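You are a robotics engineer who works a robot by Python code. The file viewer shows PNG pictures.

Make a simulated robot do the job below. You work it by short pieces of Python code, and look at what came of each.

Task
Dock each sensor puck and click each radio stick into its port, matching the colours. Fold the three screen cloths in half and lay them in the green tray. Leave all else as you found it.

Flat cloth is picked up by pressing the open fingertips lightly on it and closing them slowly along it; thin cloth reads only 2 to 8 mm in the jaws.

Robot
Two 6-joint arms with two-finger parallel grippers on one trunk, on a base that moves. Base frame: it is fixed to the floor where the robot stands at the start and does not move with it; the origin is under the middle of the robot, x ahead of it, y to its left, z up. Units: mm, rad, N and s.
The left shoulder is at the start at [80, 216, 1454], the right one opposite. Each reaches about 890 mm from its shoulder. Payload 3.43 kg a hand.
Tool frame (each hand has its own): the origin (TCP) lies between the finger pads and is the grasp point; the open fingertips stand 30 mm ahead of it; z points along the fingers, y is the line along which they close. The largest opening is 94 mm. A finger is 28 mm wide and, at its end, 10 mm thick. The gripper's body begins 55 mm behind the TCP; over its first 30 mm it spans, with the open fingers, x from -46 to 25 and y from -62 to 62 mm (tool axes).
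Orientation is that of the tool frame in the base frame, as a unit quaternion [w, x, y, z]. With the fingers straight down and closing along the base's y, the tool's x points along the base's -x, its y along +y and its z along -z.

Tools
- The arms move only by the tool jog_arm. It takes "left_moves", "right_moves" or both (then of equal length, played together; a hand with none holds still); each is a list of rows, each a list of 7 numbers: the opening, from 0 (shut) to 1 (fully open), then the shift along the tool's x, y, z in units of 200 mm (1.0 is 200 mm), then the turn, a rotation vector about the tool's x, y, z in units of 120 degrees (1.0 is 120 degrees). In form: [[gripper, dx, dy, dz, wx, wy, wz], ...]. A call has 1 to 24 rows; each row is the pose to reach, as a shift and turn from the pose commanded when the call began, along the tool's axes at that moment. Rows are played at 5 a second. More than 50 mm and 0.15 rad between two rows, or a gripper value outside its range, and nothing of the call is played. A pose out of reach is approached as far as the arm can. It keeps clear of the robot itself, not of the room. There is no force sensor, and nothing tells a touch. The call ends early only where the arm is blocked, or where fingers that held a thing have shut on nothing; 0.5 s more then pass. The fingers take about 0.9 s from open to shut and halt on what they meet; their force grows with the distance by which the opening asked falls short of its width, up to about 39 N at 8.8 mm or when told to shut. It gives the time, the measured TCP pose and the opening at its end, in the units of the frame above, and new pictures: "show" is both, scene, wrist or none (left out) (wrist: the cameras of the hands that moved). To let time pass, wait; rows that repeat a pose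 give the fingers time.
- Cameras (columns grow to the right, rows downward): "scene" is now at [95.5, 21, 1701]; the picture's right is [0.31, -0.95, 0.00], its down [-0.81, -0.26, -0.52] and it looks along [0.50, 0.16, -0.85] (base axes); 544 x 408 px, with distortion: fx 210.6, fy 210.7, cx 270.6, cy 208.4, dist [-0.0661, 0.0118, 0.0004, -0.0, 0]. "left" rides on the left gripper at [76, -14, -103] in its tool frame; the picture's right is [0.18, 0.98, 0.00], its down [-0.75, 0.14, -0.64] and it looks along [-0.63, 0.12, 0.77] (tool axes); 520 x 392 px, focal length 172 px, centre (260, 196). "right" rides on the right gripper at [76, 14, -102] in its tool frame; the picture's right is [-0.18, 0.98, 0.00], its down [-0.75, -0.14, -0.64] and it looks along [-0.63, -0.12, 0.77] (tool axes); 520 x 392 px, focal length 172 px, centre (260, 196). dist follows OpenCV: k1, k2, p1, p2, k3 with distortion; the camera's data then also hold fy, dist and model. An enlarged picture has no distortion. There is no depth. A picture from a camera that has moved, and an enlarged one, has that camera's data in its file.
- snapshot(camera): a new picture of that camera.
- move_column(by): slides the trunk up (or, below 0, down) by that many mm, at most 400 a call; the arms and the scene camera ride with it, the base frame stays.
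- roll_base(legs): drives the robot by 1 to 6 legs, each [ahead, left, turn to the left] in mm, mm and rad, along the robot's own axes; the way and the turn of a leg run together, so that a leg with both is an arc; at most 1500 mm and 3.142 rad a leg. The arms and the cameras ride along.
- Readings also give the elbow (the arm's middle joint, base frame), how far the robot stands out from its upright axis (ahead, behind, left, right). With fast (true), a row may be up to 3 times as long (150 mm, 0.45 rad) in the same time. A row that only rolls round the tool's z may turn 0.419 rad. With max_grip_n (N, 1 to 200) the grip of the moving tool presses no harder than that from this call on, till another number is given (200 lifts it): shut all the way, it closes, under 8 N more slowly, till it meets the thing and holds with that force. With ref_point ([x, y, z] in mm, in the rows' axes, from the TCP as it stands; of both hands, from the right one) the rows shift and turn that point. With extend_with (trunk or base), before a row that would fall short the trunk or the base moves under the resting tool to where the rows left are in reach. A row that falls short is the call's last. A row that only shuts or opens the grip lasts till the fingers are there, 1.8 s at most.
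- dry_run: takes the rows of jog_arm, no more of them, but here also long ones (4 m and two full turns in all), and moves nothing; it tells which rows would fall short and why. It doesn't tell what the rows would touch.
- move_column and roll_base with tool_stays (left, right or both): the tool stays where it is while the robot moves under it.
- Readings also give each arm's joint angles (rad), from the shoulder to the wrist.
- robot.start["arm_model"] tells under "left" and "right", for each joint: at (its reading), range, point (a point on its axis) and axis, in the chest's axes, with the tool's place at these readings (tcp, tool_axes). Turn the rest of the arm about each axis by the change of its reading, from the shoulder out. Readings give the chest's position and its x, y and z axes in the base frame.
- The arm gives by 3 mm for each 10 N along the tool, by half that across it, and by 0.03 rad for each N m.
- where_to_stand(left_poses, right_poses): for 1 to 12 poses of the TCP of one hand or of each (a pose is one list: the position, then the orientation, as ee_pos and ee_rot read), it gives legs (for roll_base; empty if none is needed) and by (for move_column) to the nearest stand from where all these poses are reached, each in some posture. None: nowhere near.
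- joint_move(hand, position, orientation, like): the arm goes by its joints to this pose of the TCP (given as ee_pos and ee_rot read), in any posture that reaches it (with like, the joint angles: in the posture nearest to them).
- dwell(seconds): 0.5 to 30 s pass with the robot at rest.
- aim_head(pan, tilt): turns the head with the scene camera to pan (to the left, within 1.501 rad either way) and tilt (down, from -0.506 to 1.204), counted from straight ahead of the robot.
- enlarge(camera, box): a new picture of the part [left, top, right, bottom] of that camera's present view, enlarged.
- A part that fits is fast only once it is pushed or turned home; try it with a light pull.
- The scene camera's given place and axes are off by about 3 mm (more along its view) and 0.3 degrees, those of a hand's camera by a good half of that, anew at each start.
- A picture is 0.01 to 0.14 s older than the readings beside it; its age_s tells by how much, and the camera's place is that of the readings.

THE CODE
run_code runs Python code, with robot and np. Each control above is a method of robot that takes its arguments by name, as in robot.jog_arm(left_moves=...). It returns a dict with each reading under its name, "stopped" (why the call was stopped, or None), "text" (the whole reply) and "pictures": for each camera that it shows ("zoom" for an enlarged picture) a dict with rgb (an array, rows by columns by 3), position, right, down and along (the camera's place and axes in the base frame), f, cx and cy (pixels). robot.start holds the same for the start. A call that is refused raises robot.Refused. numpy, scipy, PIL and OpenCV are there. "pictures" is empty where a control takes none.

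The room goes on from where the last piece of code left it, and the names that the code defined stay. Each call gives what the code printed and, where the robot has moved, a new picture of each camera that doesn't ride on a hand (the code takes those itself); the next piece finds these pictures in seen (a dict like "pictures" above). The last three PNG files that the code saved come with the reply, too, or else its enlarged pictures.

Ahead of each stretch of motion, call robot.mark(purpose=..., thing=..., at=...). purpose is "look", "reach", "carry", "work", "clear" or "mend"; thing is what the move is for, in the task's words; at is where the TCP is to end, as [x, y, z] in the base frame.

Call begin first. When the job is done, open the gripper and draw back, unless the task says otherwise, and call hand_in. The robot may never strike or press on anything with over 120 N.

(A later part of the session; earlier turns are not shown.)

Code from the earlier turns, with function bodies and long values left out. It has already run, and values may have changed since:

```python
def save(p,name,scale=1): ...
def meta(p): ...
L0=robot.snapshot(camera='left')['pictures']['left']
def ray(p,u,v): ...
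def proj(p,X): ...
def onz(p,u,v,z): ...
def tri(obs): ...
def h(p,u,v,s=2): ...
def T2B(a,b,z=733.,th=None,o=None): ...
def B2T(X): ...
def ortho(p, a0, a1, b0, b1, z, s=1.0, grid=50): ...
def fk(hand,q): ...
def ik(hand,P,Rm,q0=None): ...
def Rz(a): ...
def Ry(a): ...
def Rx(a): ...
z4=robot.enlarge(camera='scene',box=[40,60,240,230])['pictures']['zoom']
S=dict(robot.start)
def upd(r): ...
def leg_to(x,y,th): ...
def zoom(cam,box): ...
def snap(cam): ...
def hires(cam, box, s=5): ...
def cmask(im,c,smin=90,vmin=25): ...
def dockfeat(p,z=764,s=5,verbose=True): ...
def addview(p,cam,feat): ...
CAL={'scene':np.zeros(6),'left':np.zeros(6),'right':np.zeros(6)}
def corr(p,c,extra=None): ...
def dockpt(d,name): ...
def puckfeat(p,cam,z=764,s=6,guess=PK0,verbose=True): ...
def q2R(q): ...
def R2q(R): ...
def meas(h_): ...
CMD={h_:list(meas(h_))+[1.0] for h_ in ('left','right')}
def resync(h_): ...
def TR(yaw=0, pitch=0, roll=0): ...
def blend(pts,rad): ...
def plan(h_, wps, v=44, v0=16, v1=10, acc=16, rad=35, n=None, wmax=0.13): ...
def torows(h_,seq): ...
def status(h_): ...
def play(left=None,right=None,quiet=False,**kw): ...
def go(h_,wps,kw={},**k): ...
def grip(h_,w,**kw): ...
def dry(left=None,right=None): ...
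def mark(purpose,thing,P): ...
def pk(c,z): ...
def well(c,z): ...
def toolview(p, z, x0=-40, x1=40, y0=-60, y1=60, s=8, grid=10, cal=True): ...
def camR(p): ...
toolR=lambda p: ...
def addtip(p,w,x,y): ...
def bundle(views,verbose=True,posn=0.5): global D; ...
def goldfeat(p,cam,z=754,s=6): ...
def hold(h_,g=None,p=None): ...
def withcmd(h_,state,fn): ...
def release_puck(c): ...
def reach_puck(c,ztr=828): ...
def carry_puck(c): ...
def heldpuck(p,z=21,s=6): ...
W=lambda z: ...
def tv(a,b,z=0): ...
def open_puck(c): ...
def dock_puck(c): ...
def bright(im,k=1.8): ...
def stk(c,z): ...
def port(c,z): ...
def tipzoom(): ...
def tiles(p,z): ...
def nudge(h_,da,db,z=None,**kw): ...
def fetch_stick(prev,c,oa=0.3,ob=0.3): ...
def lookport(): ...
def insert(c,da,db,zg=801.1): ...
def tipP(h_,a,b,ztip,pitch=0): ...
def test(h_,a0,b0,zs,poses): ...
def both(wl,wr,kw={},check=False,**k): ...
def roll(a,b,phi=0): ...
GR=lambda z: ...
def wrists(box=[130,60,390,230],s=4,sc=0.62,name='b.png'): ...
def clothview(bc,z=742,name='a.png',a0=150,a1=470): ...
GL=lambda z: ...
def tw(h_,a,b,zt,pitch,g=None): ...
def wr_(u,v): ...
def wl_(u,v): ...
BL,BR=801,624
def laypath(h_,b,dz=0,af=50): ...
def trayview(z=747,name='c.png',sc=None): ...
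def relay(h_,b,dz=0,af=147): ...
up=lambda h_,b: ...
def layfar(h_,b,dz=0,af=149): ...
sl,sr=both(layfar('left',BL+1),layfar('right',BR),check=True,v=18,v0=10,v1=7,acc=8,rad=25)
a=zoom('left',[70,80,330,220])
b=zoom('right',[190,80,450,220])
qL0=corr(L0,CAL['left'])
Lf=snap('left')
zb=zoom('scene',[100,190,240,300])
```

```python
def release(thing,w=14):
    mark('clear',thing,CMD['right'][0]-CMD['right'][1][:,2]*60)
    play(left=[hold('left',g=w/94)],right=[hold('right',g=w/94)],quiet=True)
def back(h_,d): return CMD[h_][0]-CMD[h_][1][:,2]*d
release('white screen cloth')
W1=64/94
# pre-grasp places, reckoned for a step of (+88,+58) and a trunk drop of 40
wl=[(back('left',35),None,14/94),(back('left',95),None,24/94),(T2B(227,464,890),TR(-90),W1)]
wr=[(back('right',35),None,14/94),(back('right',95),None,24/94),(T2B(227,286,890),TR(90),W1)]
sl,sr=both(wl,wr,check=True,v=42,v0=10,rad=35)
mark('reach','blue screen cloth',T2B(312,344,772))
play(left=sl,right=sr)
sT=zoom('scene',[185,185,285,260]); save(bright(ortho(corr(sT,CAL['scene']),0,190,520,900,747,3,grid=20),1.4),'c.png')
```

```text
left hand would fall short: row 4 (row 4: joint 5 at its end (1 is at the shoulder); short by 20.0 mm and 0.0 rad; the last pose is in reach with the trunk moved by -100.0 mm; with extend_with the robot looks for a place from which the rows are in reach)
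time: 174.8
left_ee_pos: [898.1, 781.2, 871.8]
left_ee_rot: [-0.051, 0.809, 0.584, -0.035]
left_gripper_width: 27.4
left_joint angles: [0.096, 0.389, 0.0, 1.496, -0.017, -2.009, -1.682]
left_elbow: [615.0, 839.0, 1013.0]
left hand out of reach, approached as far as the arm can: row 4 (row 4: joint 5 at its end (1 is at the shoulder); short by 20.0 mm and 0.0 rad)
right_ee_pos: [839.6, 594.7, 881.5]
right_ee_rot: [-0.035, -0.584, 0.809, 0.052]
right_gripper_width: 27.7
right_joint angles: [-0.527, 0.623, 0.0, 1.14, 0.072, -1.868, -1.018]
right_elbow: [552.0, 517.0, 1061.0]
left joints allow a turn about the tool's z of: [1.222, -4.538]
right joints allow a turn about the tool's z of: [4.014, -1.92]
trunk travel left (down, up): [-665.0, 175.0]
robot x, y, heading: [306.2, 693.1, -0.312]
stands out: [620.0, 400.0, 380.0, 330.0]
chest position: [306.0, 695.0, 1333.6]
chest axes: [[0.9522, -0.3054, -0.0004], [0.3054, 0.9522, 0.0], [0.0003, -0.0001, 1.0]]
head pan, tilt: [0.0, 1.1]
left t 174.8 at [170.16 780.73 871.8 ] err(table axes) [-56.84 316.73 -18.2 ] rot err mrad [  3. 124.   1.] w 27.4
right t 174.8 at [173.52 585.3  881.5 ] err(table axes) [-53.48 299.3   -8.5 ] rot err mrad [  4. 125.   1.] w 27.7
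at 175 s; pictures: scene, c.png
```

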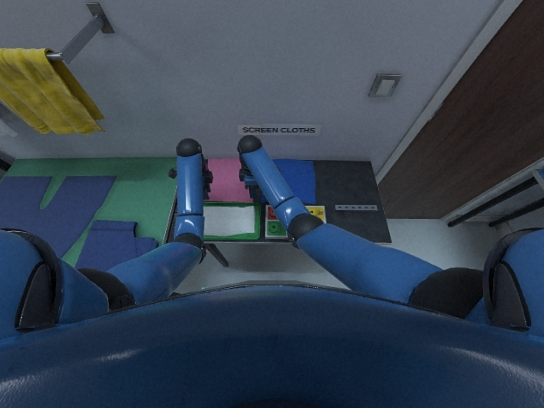

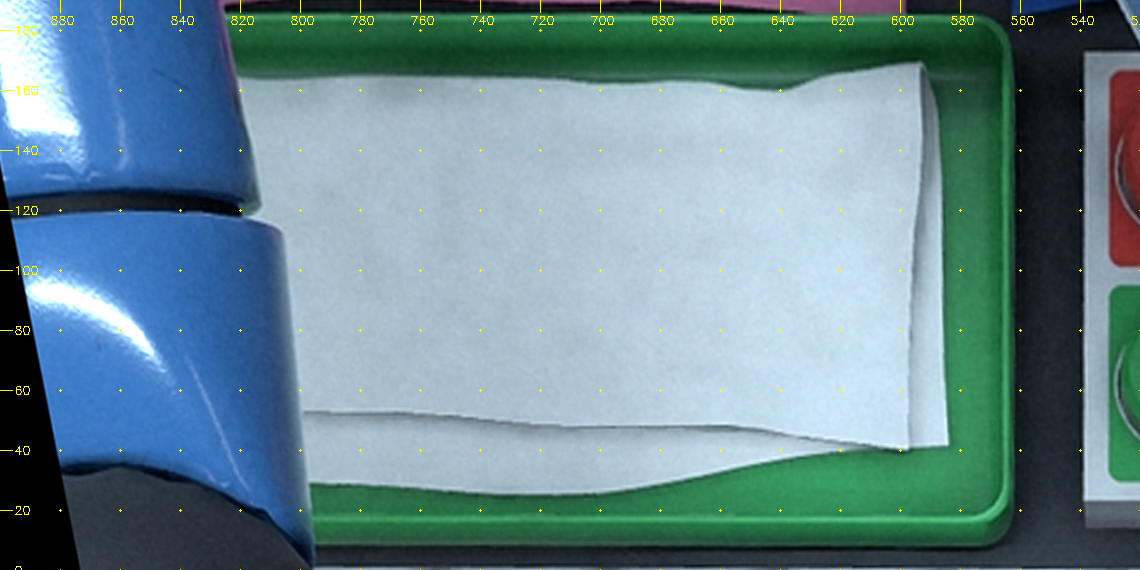

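```python
def dry(left=None,right=None):
    args={k+'_moves':torows(k,s[:24]) for k,s in (('left',left),('right',right)) if s is not None}
    t=robot.dry_run(**args)['text']
    if 'every row is in reach' not in t: raise RuntimeError(t)
def bothc(wl,wr,**k):
    sl,sr=both(wl,wr,check=True,**k); return play(left=sl,right=sr)
for h_ in CMD: resync(h_); CMD[h_][2]=27.5/94
bothc([(T2B(200,700,868),TR(-90),38/94),(T2B(227,464,868),TR(-90),W1)],[(T2B(200,510,872),TR(90),38/94),(T2B(227,286,868),TR(90),W1)],v=42,v0=14,rad=50)
roll(-276,568)
r=upd(robot.move_column(by=-38))
for h_ in CMD: resync(h_); status(h_)
print(B2T(np.array(S['chest position'])))
WL,WR=clothview(434)
sW=zoom('scene',[160,170,300,275]); save(bright(sW['rgb'],1.5),'b.png',2)
```

```text
left t 177.3 at [226.61 463.74 868.1 ] err(table axes) [-0.39 -0.26  0.1 ] rot err mrad [-3.  7.  2.] w 63.5
right t 177.3 at [226.37 285.45 868.7 ] err(table axes) [-0.63 -0.55  0.7 ] rot err mrad [-3. -0.  2.] w 63.8
base [-276.51  567.96    0.  ] heading 0.18 stands out [640.0, 380.0, 380.0, 380.0]
left t 179.3 at [314.49 518.26 867.4 ] err(table axes) [0. 0. 0.] rot err mrad [0. 0. 0.] w 63.5
right t 179.3 at [313.08 340.01 868.  ] err(table axes) [0. 0. 0.] rot err mrad [0. 0. 0.] w 63.8
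left t 180.5 at [313.13 517.6  831.  ] err(table axes) [0. 0. 0.] rot err mrad [0. 0. 0.] w 63.5
right t 180.5 at [311.98 339.22 831.2 ] err(table axes) [0. 0. 0.] rot err mrad [0. 0. 0.] w 63.8
[-277.68  569.89 1296.2 ]
at 180 s; pictures: scene, a.png, b.png
```

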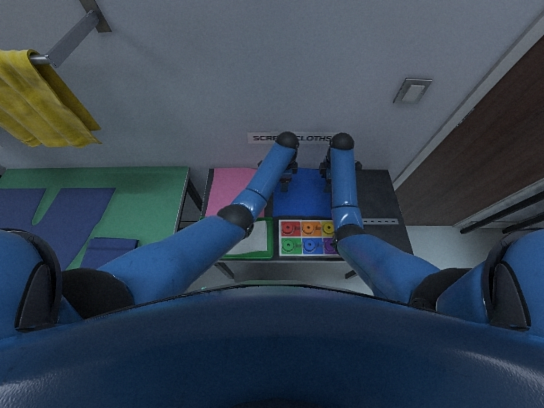

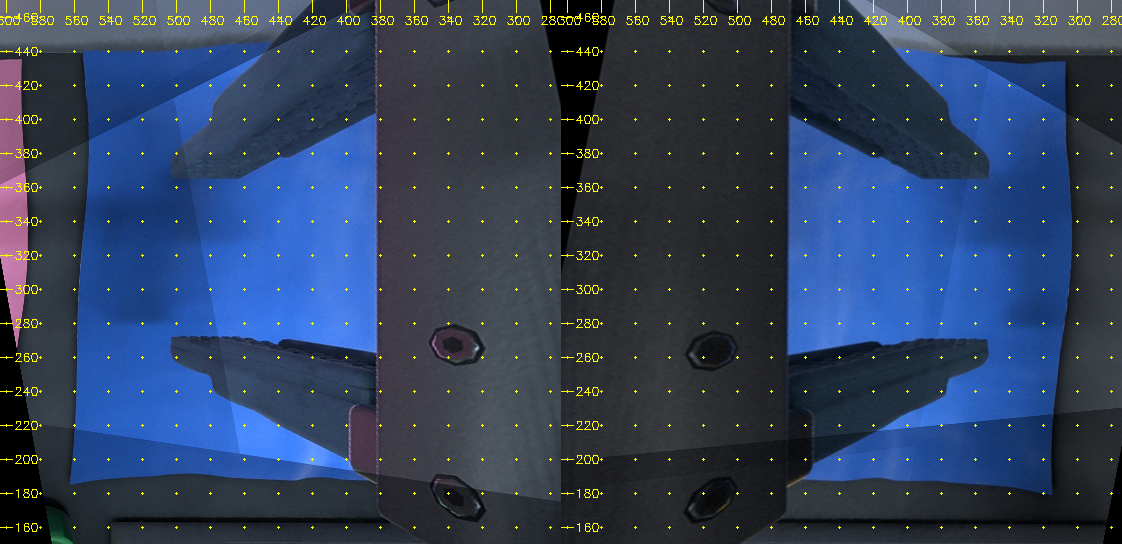

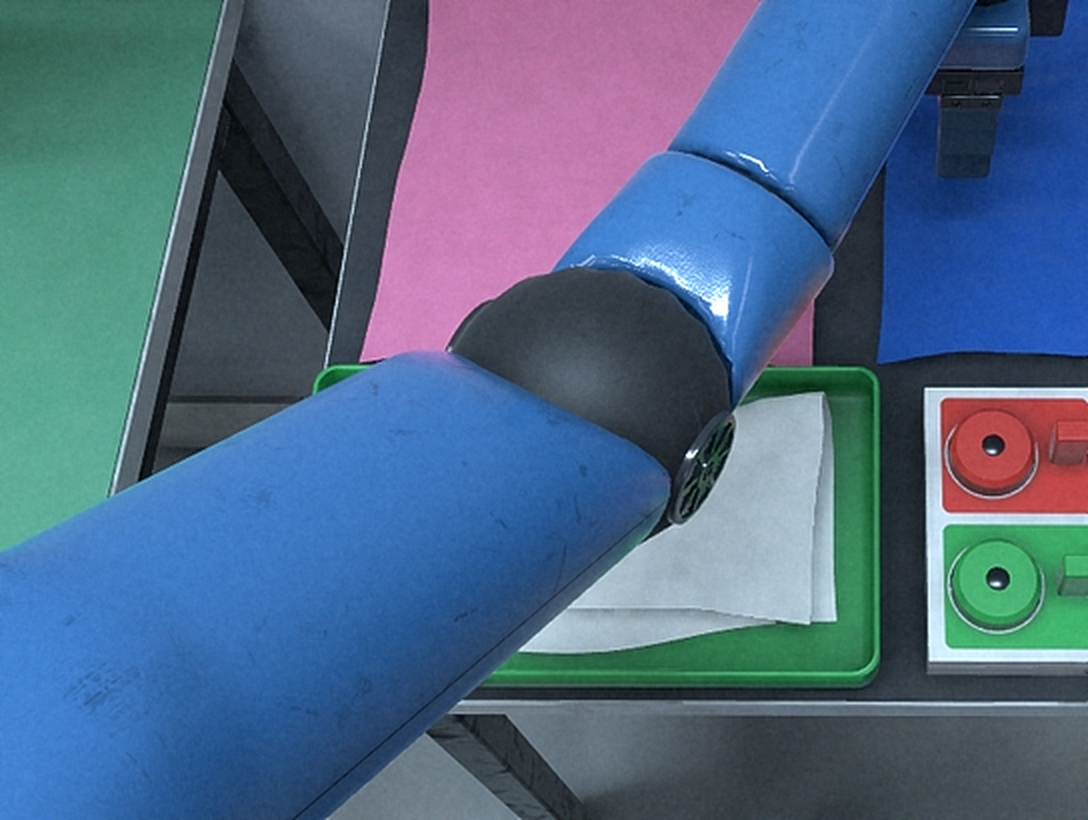

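```python
def pinch(thing,aL,bL,aR,bR,zp=768.5,W=64):
    GL=lambda z:T2B(aL,bL,z); GR=lambda z:T2B(aR,bR,z); RL,RR=TR(-90),TR(90)
    mark('reach',thing,GR(772))
    wl=[(GL(797),RL,W/94),(GL(777),)]; wr=[(GR(797),RR,W/94),(GR(777),)]
    sl,sr=both(wl,wr,check=True,rad=15,v1=12)
    play(left=sl+[(GL(z),RL,W/94) for z in (772,zp)],right=sr+[(GR(z),RR,W/94) for z in (772,zp)])
    mark('work',thing,GR(772))
    ws=np.r_[np.arange(W-7,10,-7),0]
    play(left=[(GL(zp),RL,w/94) for w in ws],right=[(GR(zp),RR,w/94) for w in ws])
pinch('blue screen cloth',316.8,520,313.8,340)
WL,WR=clothview(434)
a=zoom('left',[197,90,324,190]); b=zoom('right',[197,90,324,190]); save(bright(np.hstack([a['rgb'],b['rgb']]),1.3),'c.png',1.3)
sW=zoom('scene',[250,155,360,240]); save(bright(ortho(corr(sW,CAL['scene']),150,470,270,600,742,2.6,grid=20),1.8),'b.png')
```

```text
left t 181.9 at [317.46 519.78 772.2 ] err(table axes) [ 0.66 -0.22  3.7 ] rot err mrad [-4. -5.  2.] w 63.5
right t 181.9 at [314.19 339.85 772.  ] err(table axes) [ 0.39 -0.15  3.5 ] rot err mrad [-4. -2. -5.] w 63.8
left t 191.0 at [317.87 519.49 772.2 ] err(table axes) [ 1.07 -0.51  3.7 ] rot err mrad [-2. -3. -3.] w 2.3
right t 191.0 at [313.62 340.29 772.1 ] err(table axes) [-0.18  0.29  3.6 ] rot err mrad [-2. -6. -3.] w 8.0
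at 191 s; pictures: scene, a.png, c.png, b.png
```

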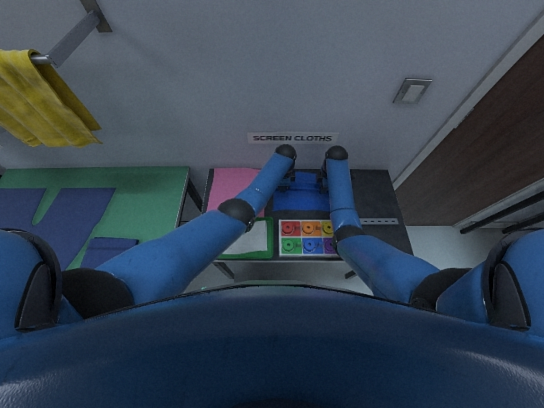

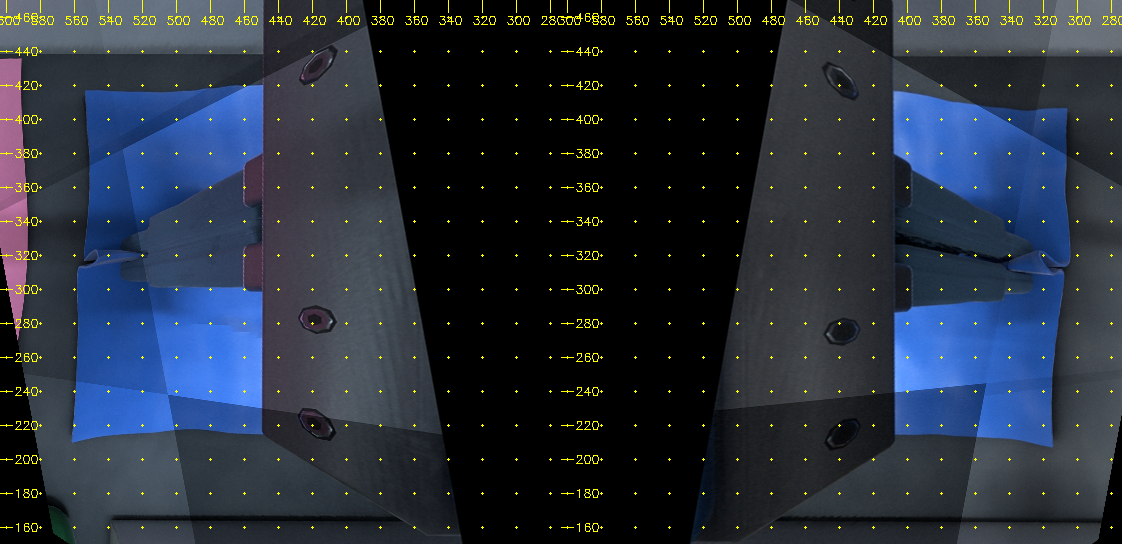

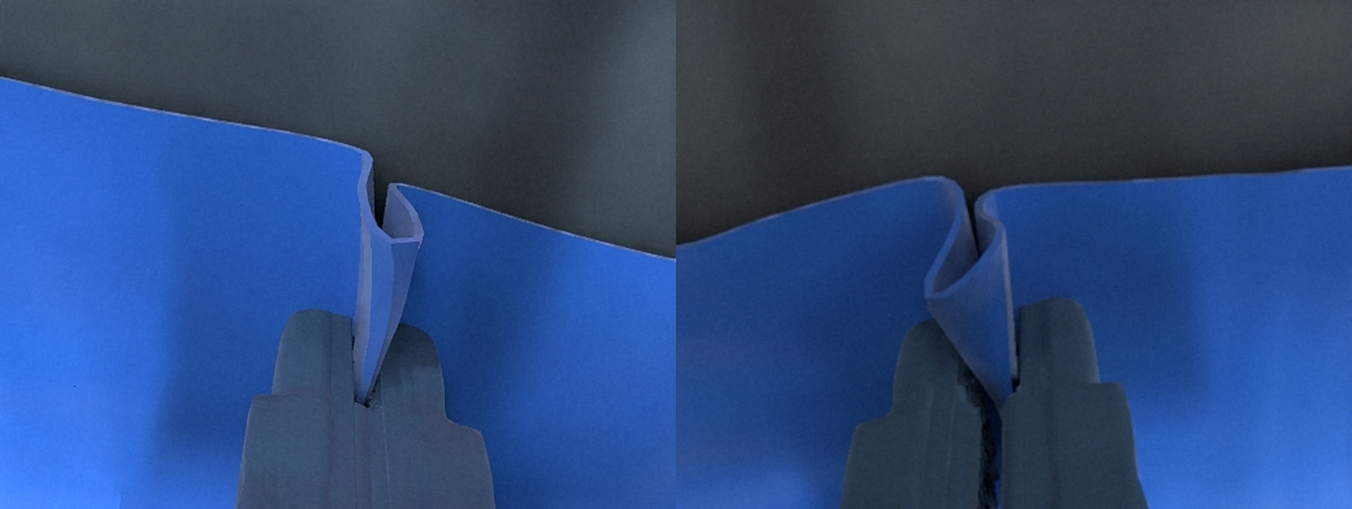

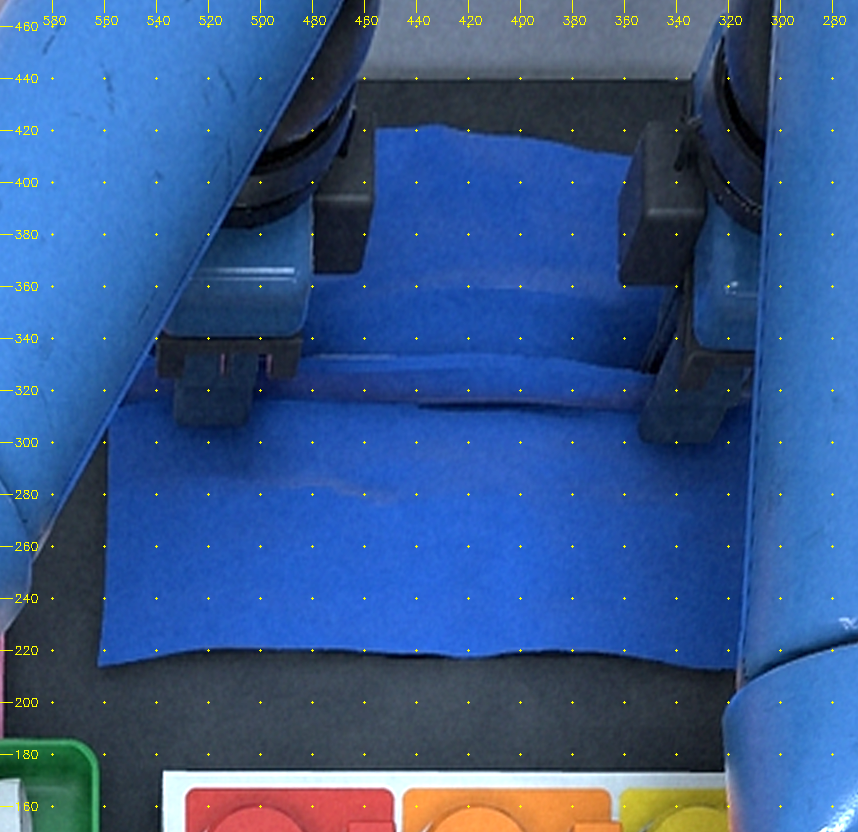

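```python
mark('work','blue screen cloth',tw('right',310,340,870,14)[0])
sl,sr=both([tw('left',317,520,800,0),tw('left',312,520.5,880,14)],[tw('right',314,340,800,0),tw('right',312,340,880,14)],check=True,v=24,v0=8,v1=10,acc=10)
play(left=sl,right=sr)
assert S['left_gripper_width']>1 and S['right_gripper_width']>1
BL,BR=803,622
mark('carry','blue screen cloth',tw('right',48,BR,764,18)[0])
bothc([tw('left',285,600,892,18),tw('left',208,BL,888,24)],[tw('right',285,419.3,892,18),tw('right',208,BR,888,24)],v=36,v0=10,v1=8,acc=8,rad=50)
WL,WR=wrists([60,30,460,230],3,0.55)
sW=zoom('scene',[170,160,310,265]); save(bright(sW['rgb'],1.5),'a.png',2)
```

```text
left t 193.1 at [304.66 520.58 907.7 ] err(table axes) [-0.09  0.08 -1.41] rot err mrad [-4.  5. -3.] w 2.3
right t 193.1 at [304.45 340.3  908.8 ] err(table axes) [-0.29  0.3  -0.31] rot err mrad [ 1.  2. -2.] w 2.3
left t 196.7 at [195.98 802.91 913.9 ] err(table axes) [ 0.18 -0.09 -1.51] rot err mrad [-2.  3. -1.] w 2.3
right t 196.7 at [195.65 622.06 914.4 ] err(table axes) [-0.15  0.06 -1.01] rot err mrad [ 2.  1. -2.] w 2.3
at 197 s; pictures: scene, b.png, a.png
```

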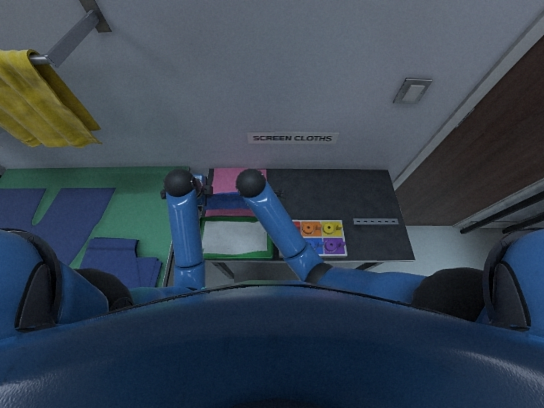

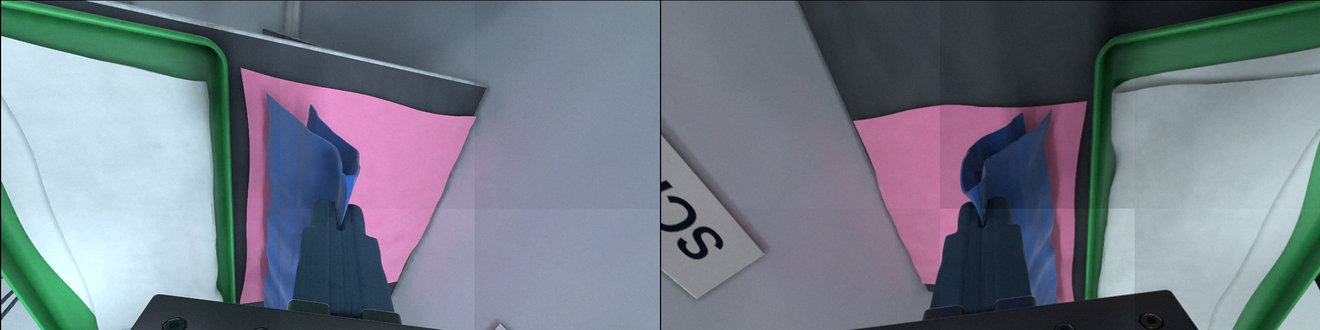

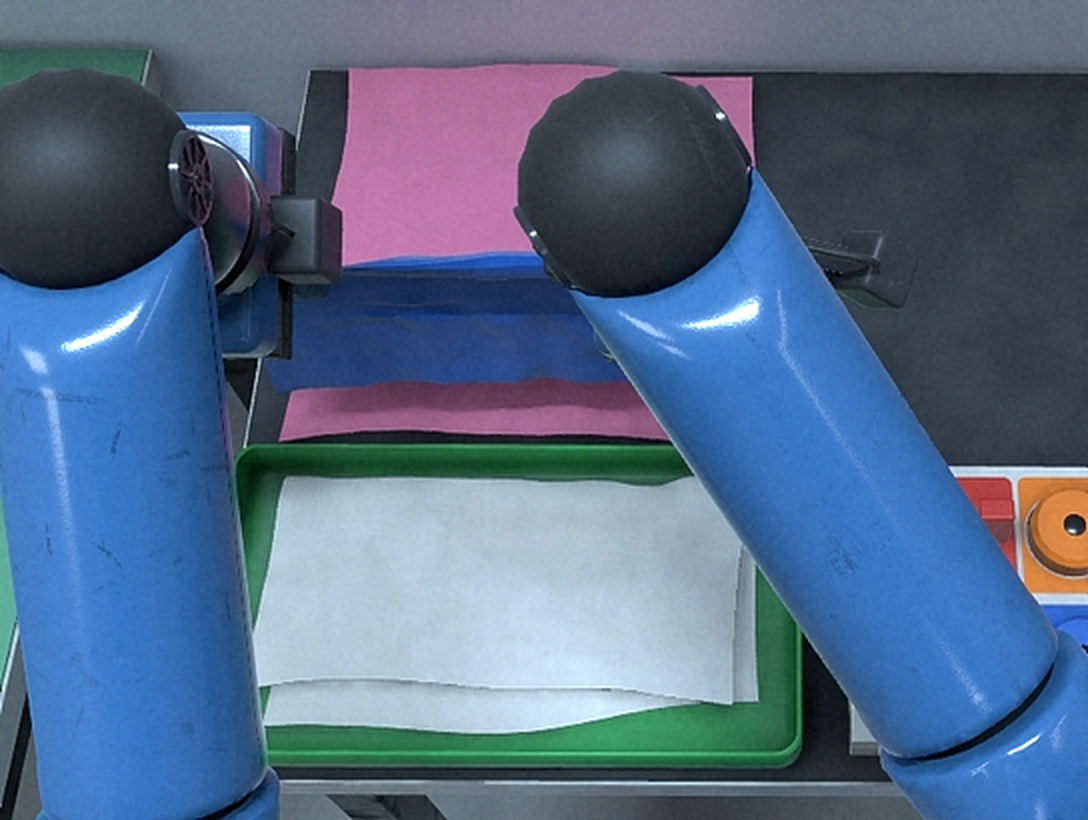

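```python
WL=hires('left',[0,30,330,260],3); WR=hires('right',[190,30,520,260],3)
save(np.hstack([bright(WL['rgb'],1.2),bright(WR['rgb'],1.3)]),'b.png',0.7)
qs=corr(sW,CAL['scene']); qr=corr(WR,CAL['right']); ql=corr(WL,CAL['left'])
rows=[]
for z in (750,):
    rows.append(np.hstack([bright(ortho(ql,0,190,690,880,z,3,grid=20),1.1),bright(ortho(qr,0,190,545,735,z,3,grid=20),1.3)]))
    rows.append(bright(ortho(qs,0,190,520,900,z,3,grid=20),1.3))
save(np.vstack(rows),'c.png')
print(B2T(ql['position']),B2T(qr['position']),B2T(qs['position']))
```

```text
[140.3  877.62 999.88] [ 140.23  547.36 1001.67] [-184.76  570.95 1542.81]
at 197 s; pictures: b.png, c.png
```

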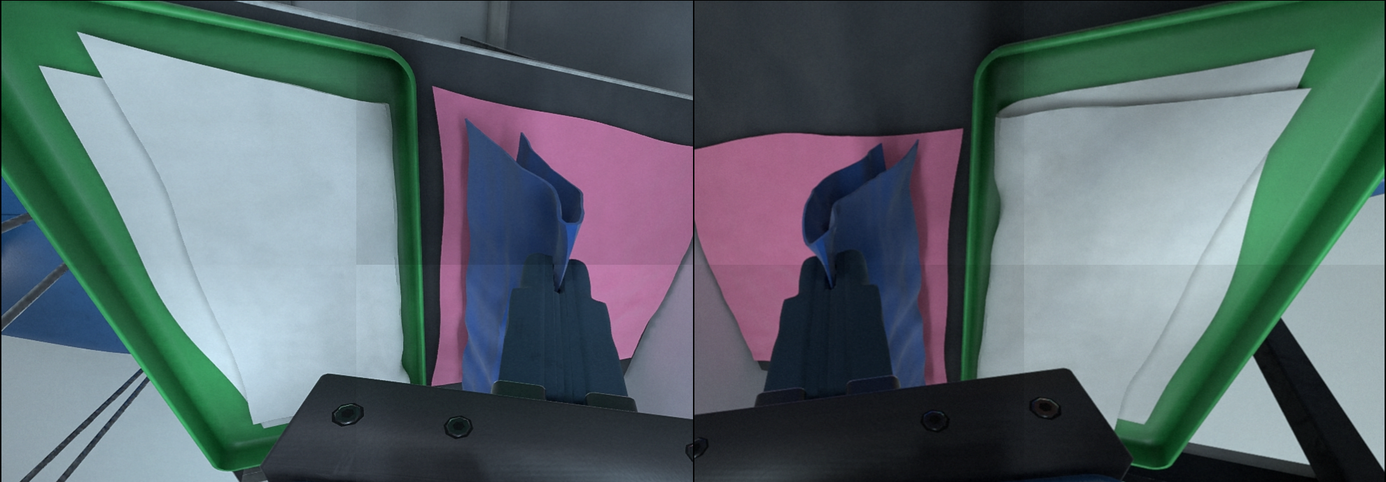

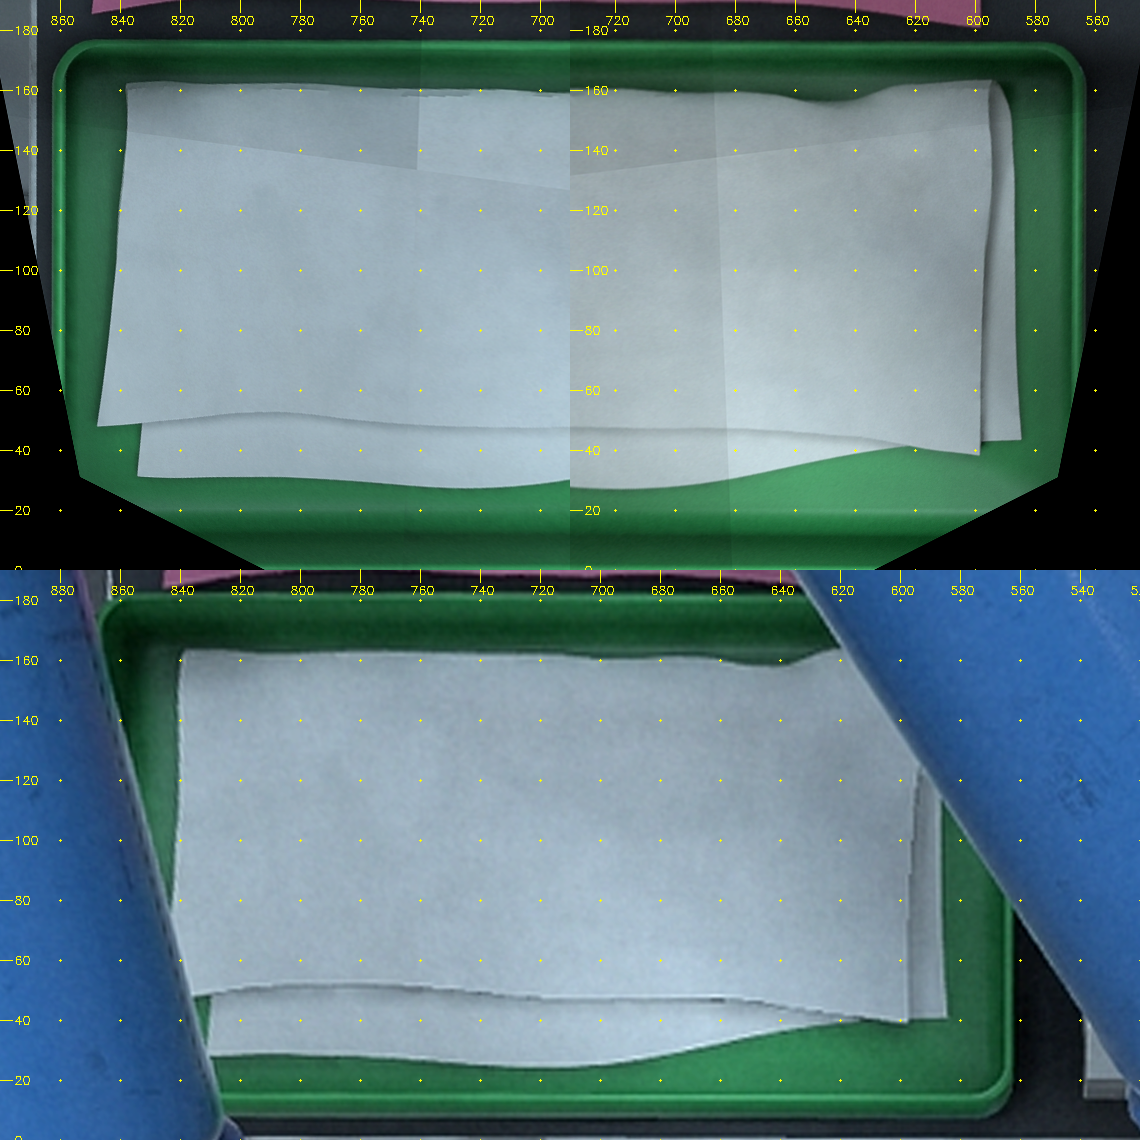

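```python
def laynear(h_,b,zf,af=48): return [tw(h_,194,b,862,24),tw(h_,150,b,847,25),tw(h_,104,b,821,26),tw(h_,75,b,793+(zf-761)/2,26),tw(h_,af,b,zf,26)]
bothc(laynear('left',BL,762),laynear('right',BR,762),v=18,v0=10,v1=7,acc=8,rad=25)
WL,WR,sW=trayview(754)
a=zoom('left',[190,60,480,220]); b=zoom('right',[40,60,330,220]); save(np.vstack([a['rgb'],bright(b['rgb'],1.2)]),'b.png',1.7)
```

```text
Traceback (most recent call last):
  File "code68", line 2, in <module>
    bothc(laynear('left',BL,762),laynear('right',BR,762),v=18,v0=10,v1=7,acc=8,rad=25)
    ~~~~~^^^^^^^^^^^^^^^^^^^^^^^^^^^^^^^^^^^^^^^^^^^^^^^^^^^^^^^^^^^^^^^^^^^^^^^^^^^^^
  File "code64", line 6, in bothc
    sl,sr=both(wl,wr,check=True,**k); return play(left=sl,right=sr)
          ~~~~^^^^^^^^^^^^^^^^^^^^^^
  File "code44", line 4, in both
    if check: dry(left=sl,right=sr); return sl,sr
              ~~~^^^^^^^^^^^^^^^^^^
  File "code64", line 4, in dry
    if 'every row is in reach' not in t: raise RuntimeError(t)
                                         ^^^^^^^^^^^^^^^^^^^^^
RuntimeError: right hand would fall short: row 13, 14 (row 13: the arm would meet the robot's body; short by 13.0 mm and 0.0 rad; no clear posture reaches the last pose from here; it does with the base 0.0 mm ahead and 100.0 to the left; it does with the tool turned by [-0.105, 0.227, -0.087] rad about the base axes; with extend_with the robot looks for a place from which the rows are in reach)
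at 197 s; pictures: scene
```

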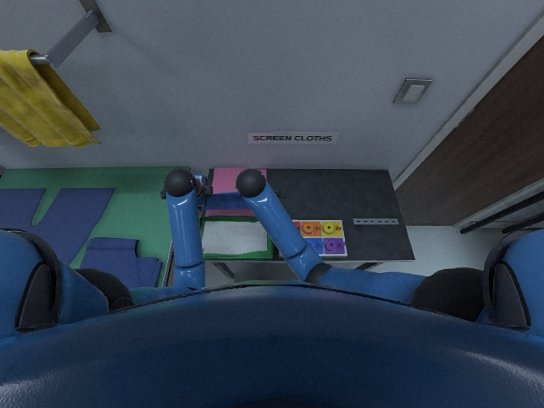

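```python
def laynear(h_,b,zf,af=48,pf=16): return [tw(h_,194,b,862,23),tw(h_,150,b,847,22),tw(h_,104,b,821,(22+pf)/2),tw(h_,75,b,793+(zf-761)/2,pf+1),tw(h_,af,b,zf,pf)]
for pf in (22,20,18,16,14,12):
    try:
        sl,sr=both(laynear('left',BL,762,pf=pf),laynear('right',BR,762,pf=pf),check=True,v=18,v0=10,v1=7,acc=8,rad=25)
        ext=lambda s:s+[(s[-1][0]-s[-1][1][:,2]*d,s[-1][1],0.15) for d in (20,40)]
        dry(left=ext(sl),right=ext(sr)); print(pf,'ok')
    except RuntimeError as e: print(pf,str(e)[:140])
```

```text
22 right hand would fall short: row 15, 16 (row 15: the arm would meet the robot's body; short by 12.0 mm and 0.0 rad; no clear posture reaches
20 right hand would fall short: row 15 (row 15: the arm would meet the robot's body; short by 9.0 mm and 0.0 rad; no clear posture reaches the 
18 ok
16 ok
14 ok
12 ok
at 197 s; pictures: scene
```

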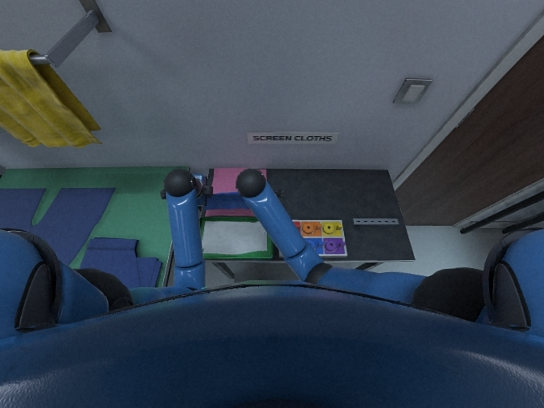

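```python
bothc(laynear('left',BL,762),laynear('right',BR,762),v=18,v0=10,v1=7,acc=8,rad=25)
WL,WR,sW=trayview(754)
a=zoom('left',[190,60,480,220]); b=zoom('right',[40,60,330,220]); save(np.vstack([a['rgb'],bright(b['rgb'],1.2)]),'b.png',1.7)
```

```text
left t 200.3 at [ 40.11 802.91 789.9 ] err(table axes) [ 0.38 -0.09 -0.94] rot err mrad [-1. -4. -0.] w 2.3
right t 200.3 at [ 39.18 622.28 789.4 ] err(table axes) [-0.55  0.28 -1.44] rot err mrad [-0. -3. -0.] w 2.3
at 200 s; pictures: scene, c.png, b.png
```

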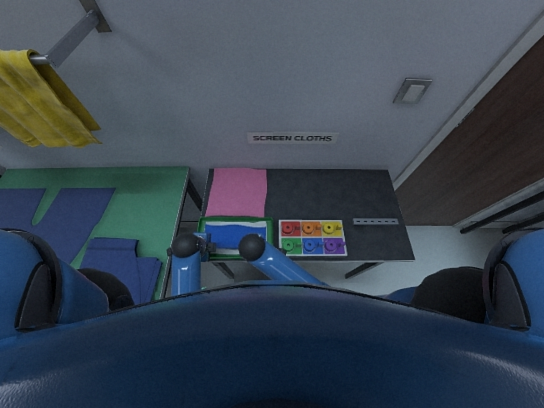

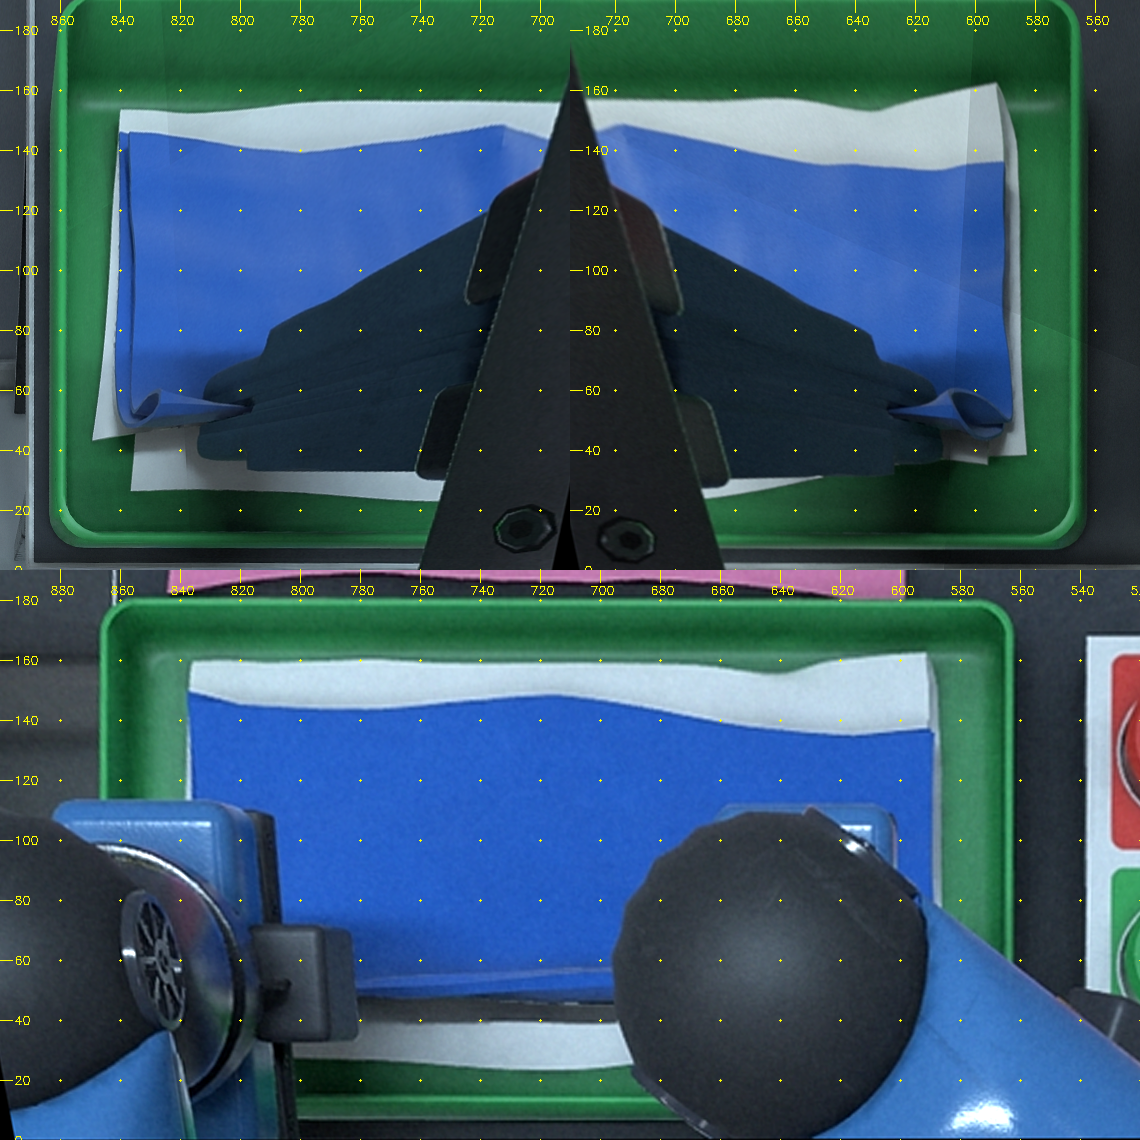

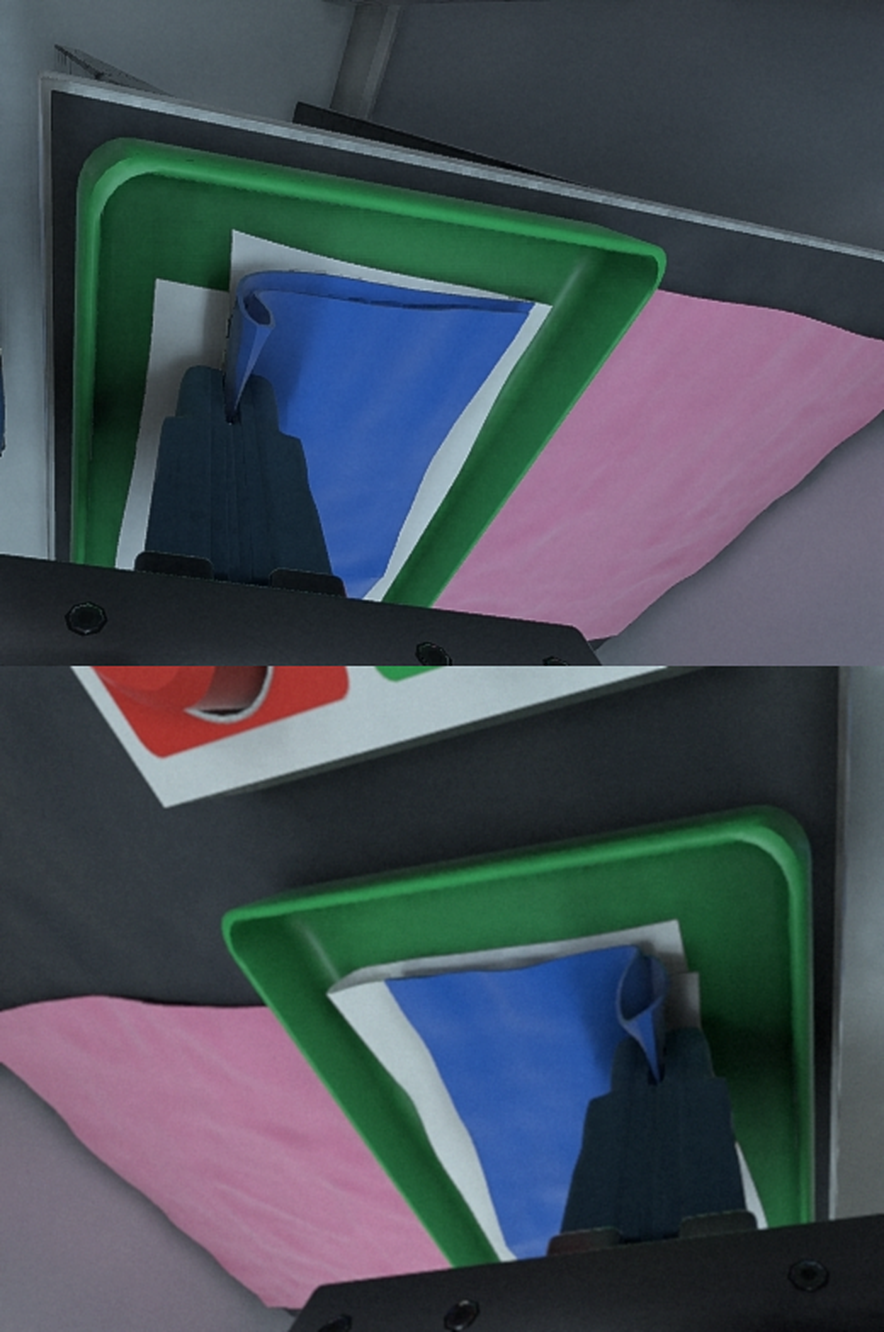

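```python
release('blue screen cloth',26)
bothc([(back('left',38),)],[(back('right',38),)],v=16,v0=10,v1=12)
WL,WR,sW=trayview(754)
a=zoom('left',[190,60,420,200]); b=zoom('right',[100,60,330,200]); save(np.vstack([a['rgb'],bright(b['rgb'],1.2)]),'b.png',1.7)
```

```text
left t 202.0 at [ 29.17 803.17 826.2 ] err(table axes) [-0.08  0.17 -1.17] rot err mrad [-1. -4. -0.] w 26.2
right t 202.0 at [ 29.12 622.1  826.7 ] err(table axes) [-0.13  0.1  -0.67] rot err mrad [ 2. -2.  0.] w 26.2
at 202 s; pictures: scene, c.png, b.png
```

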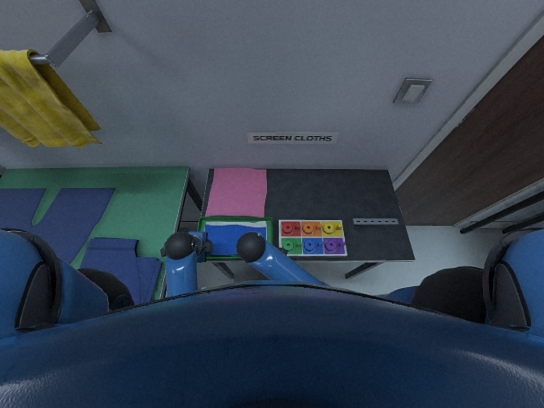

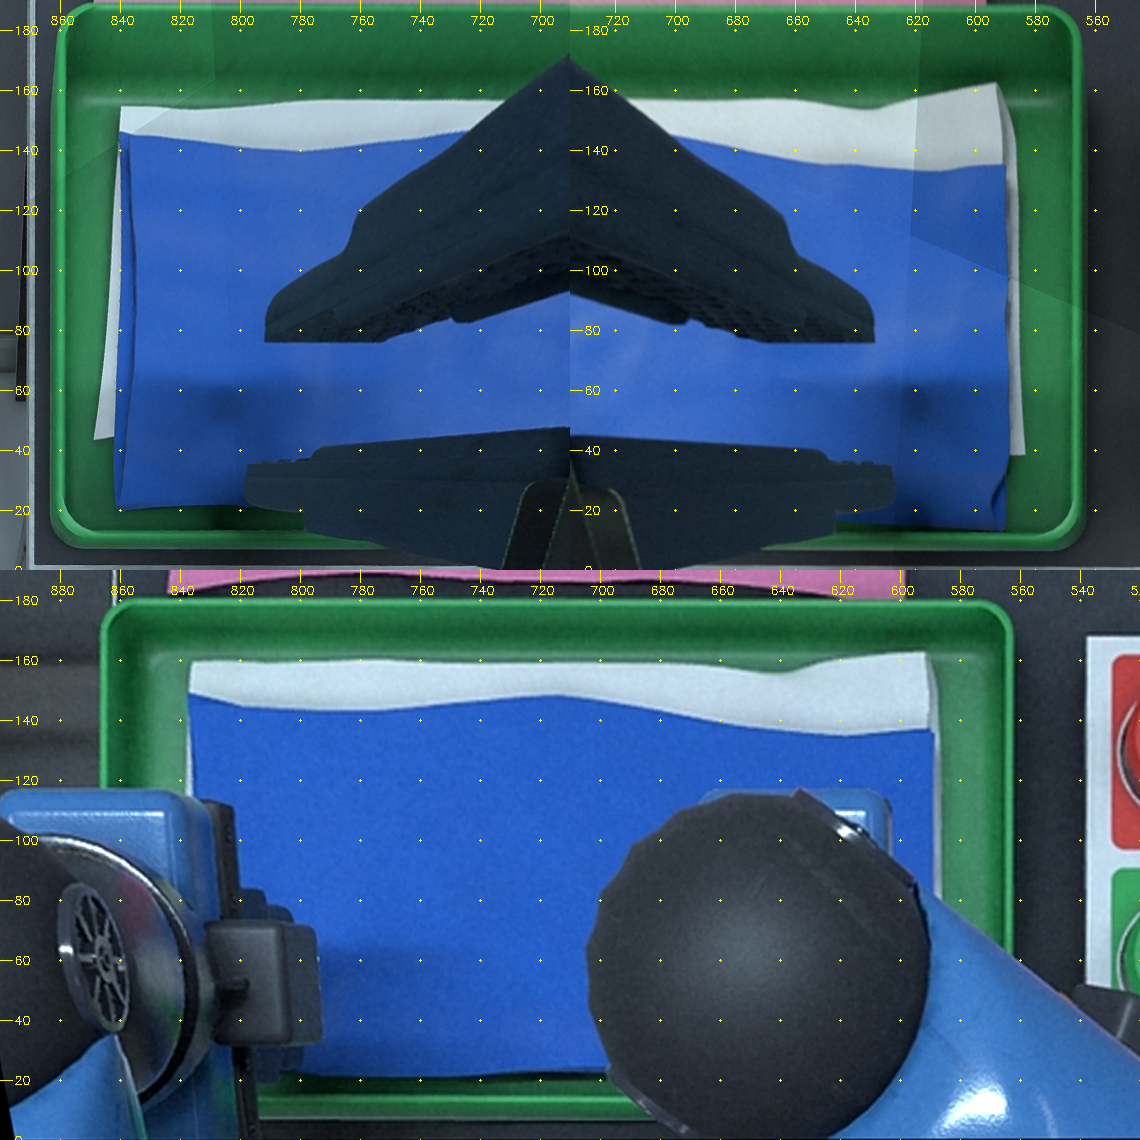

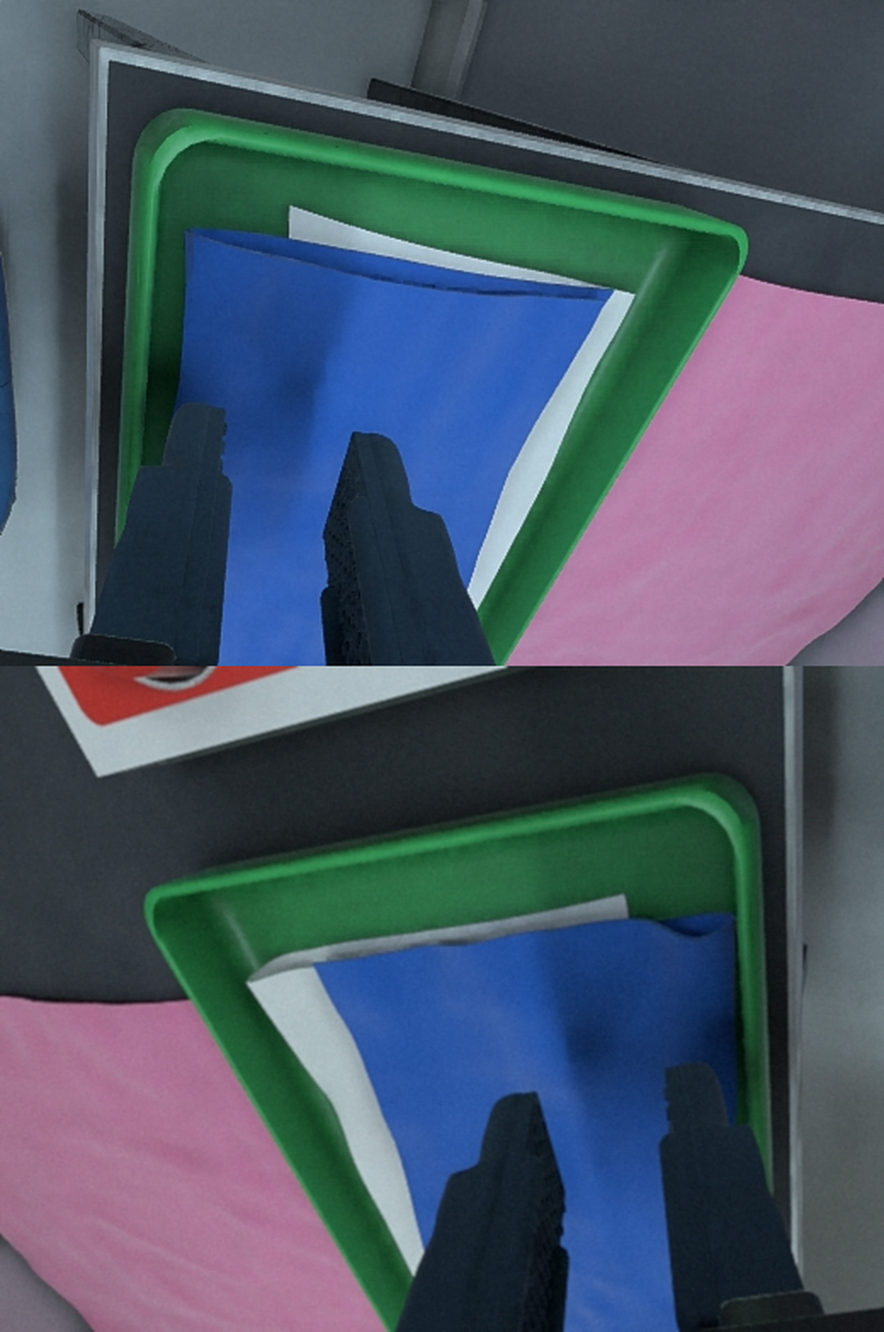

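```python
mark('reach','pink screen cloth',T2B(314,624,772))
bothc([tw('left',120,804,808,12,40/94),tw('left',316,804,790,0,W1)],[tw('right',120,623,808,12,40/94),tw('right',313,624,790,0,W1)],v=42,v0=14,rad=50)
WL,WR=clothview(718)
sW=zoom('scene',[185,205,295,270]); save(bright(sW['rgb'],1.5),'b.png',2)
```

```text
left t 204.5 at [316.72 803.97 818.6 ] err(table axes) [ 0.72 -0.03 -1.4 ] rot err mrad [-3.  2. -3.] w 64.6
right t 204.5 at [312.72 624.01 819.2 ] err(table axes) [-0.28  0.01 -0.8 ] rot err mrad [-3. -0.  2.] w 63.8
at 204 s; pictures: scene, a.png, b.png
```

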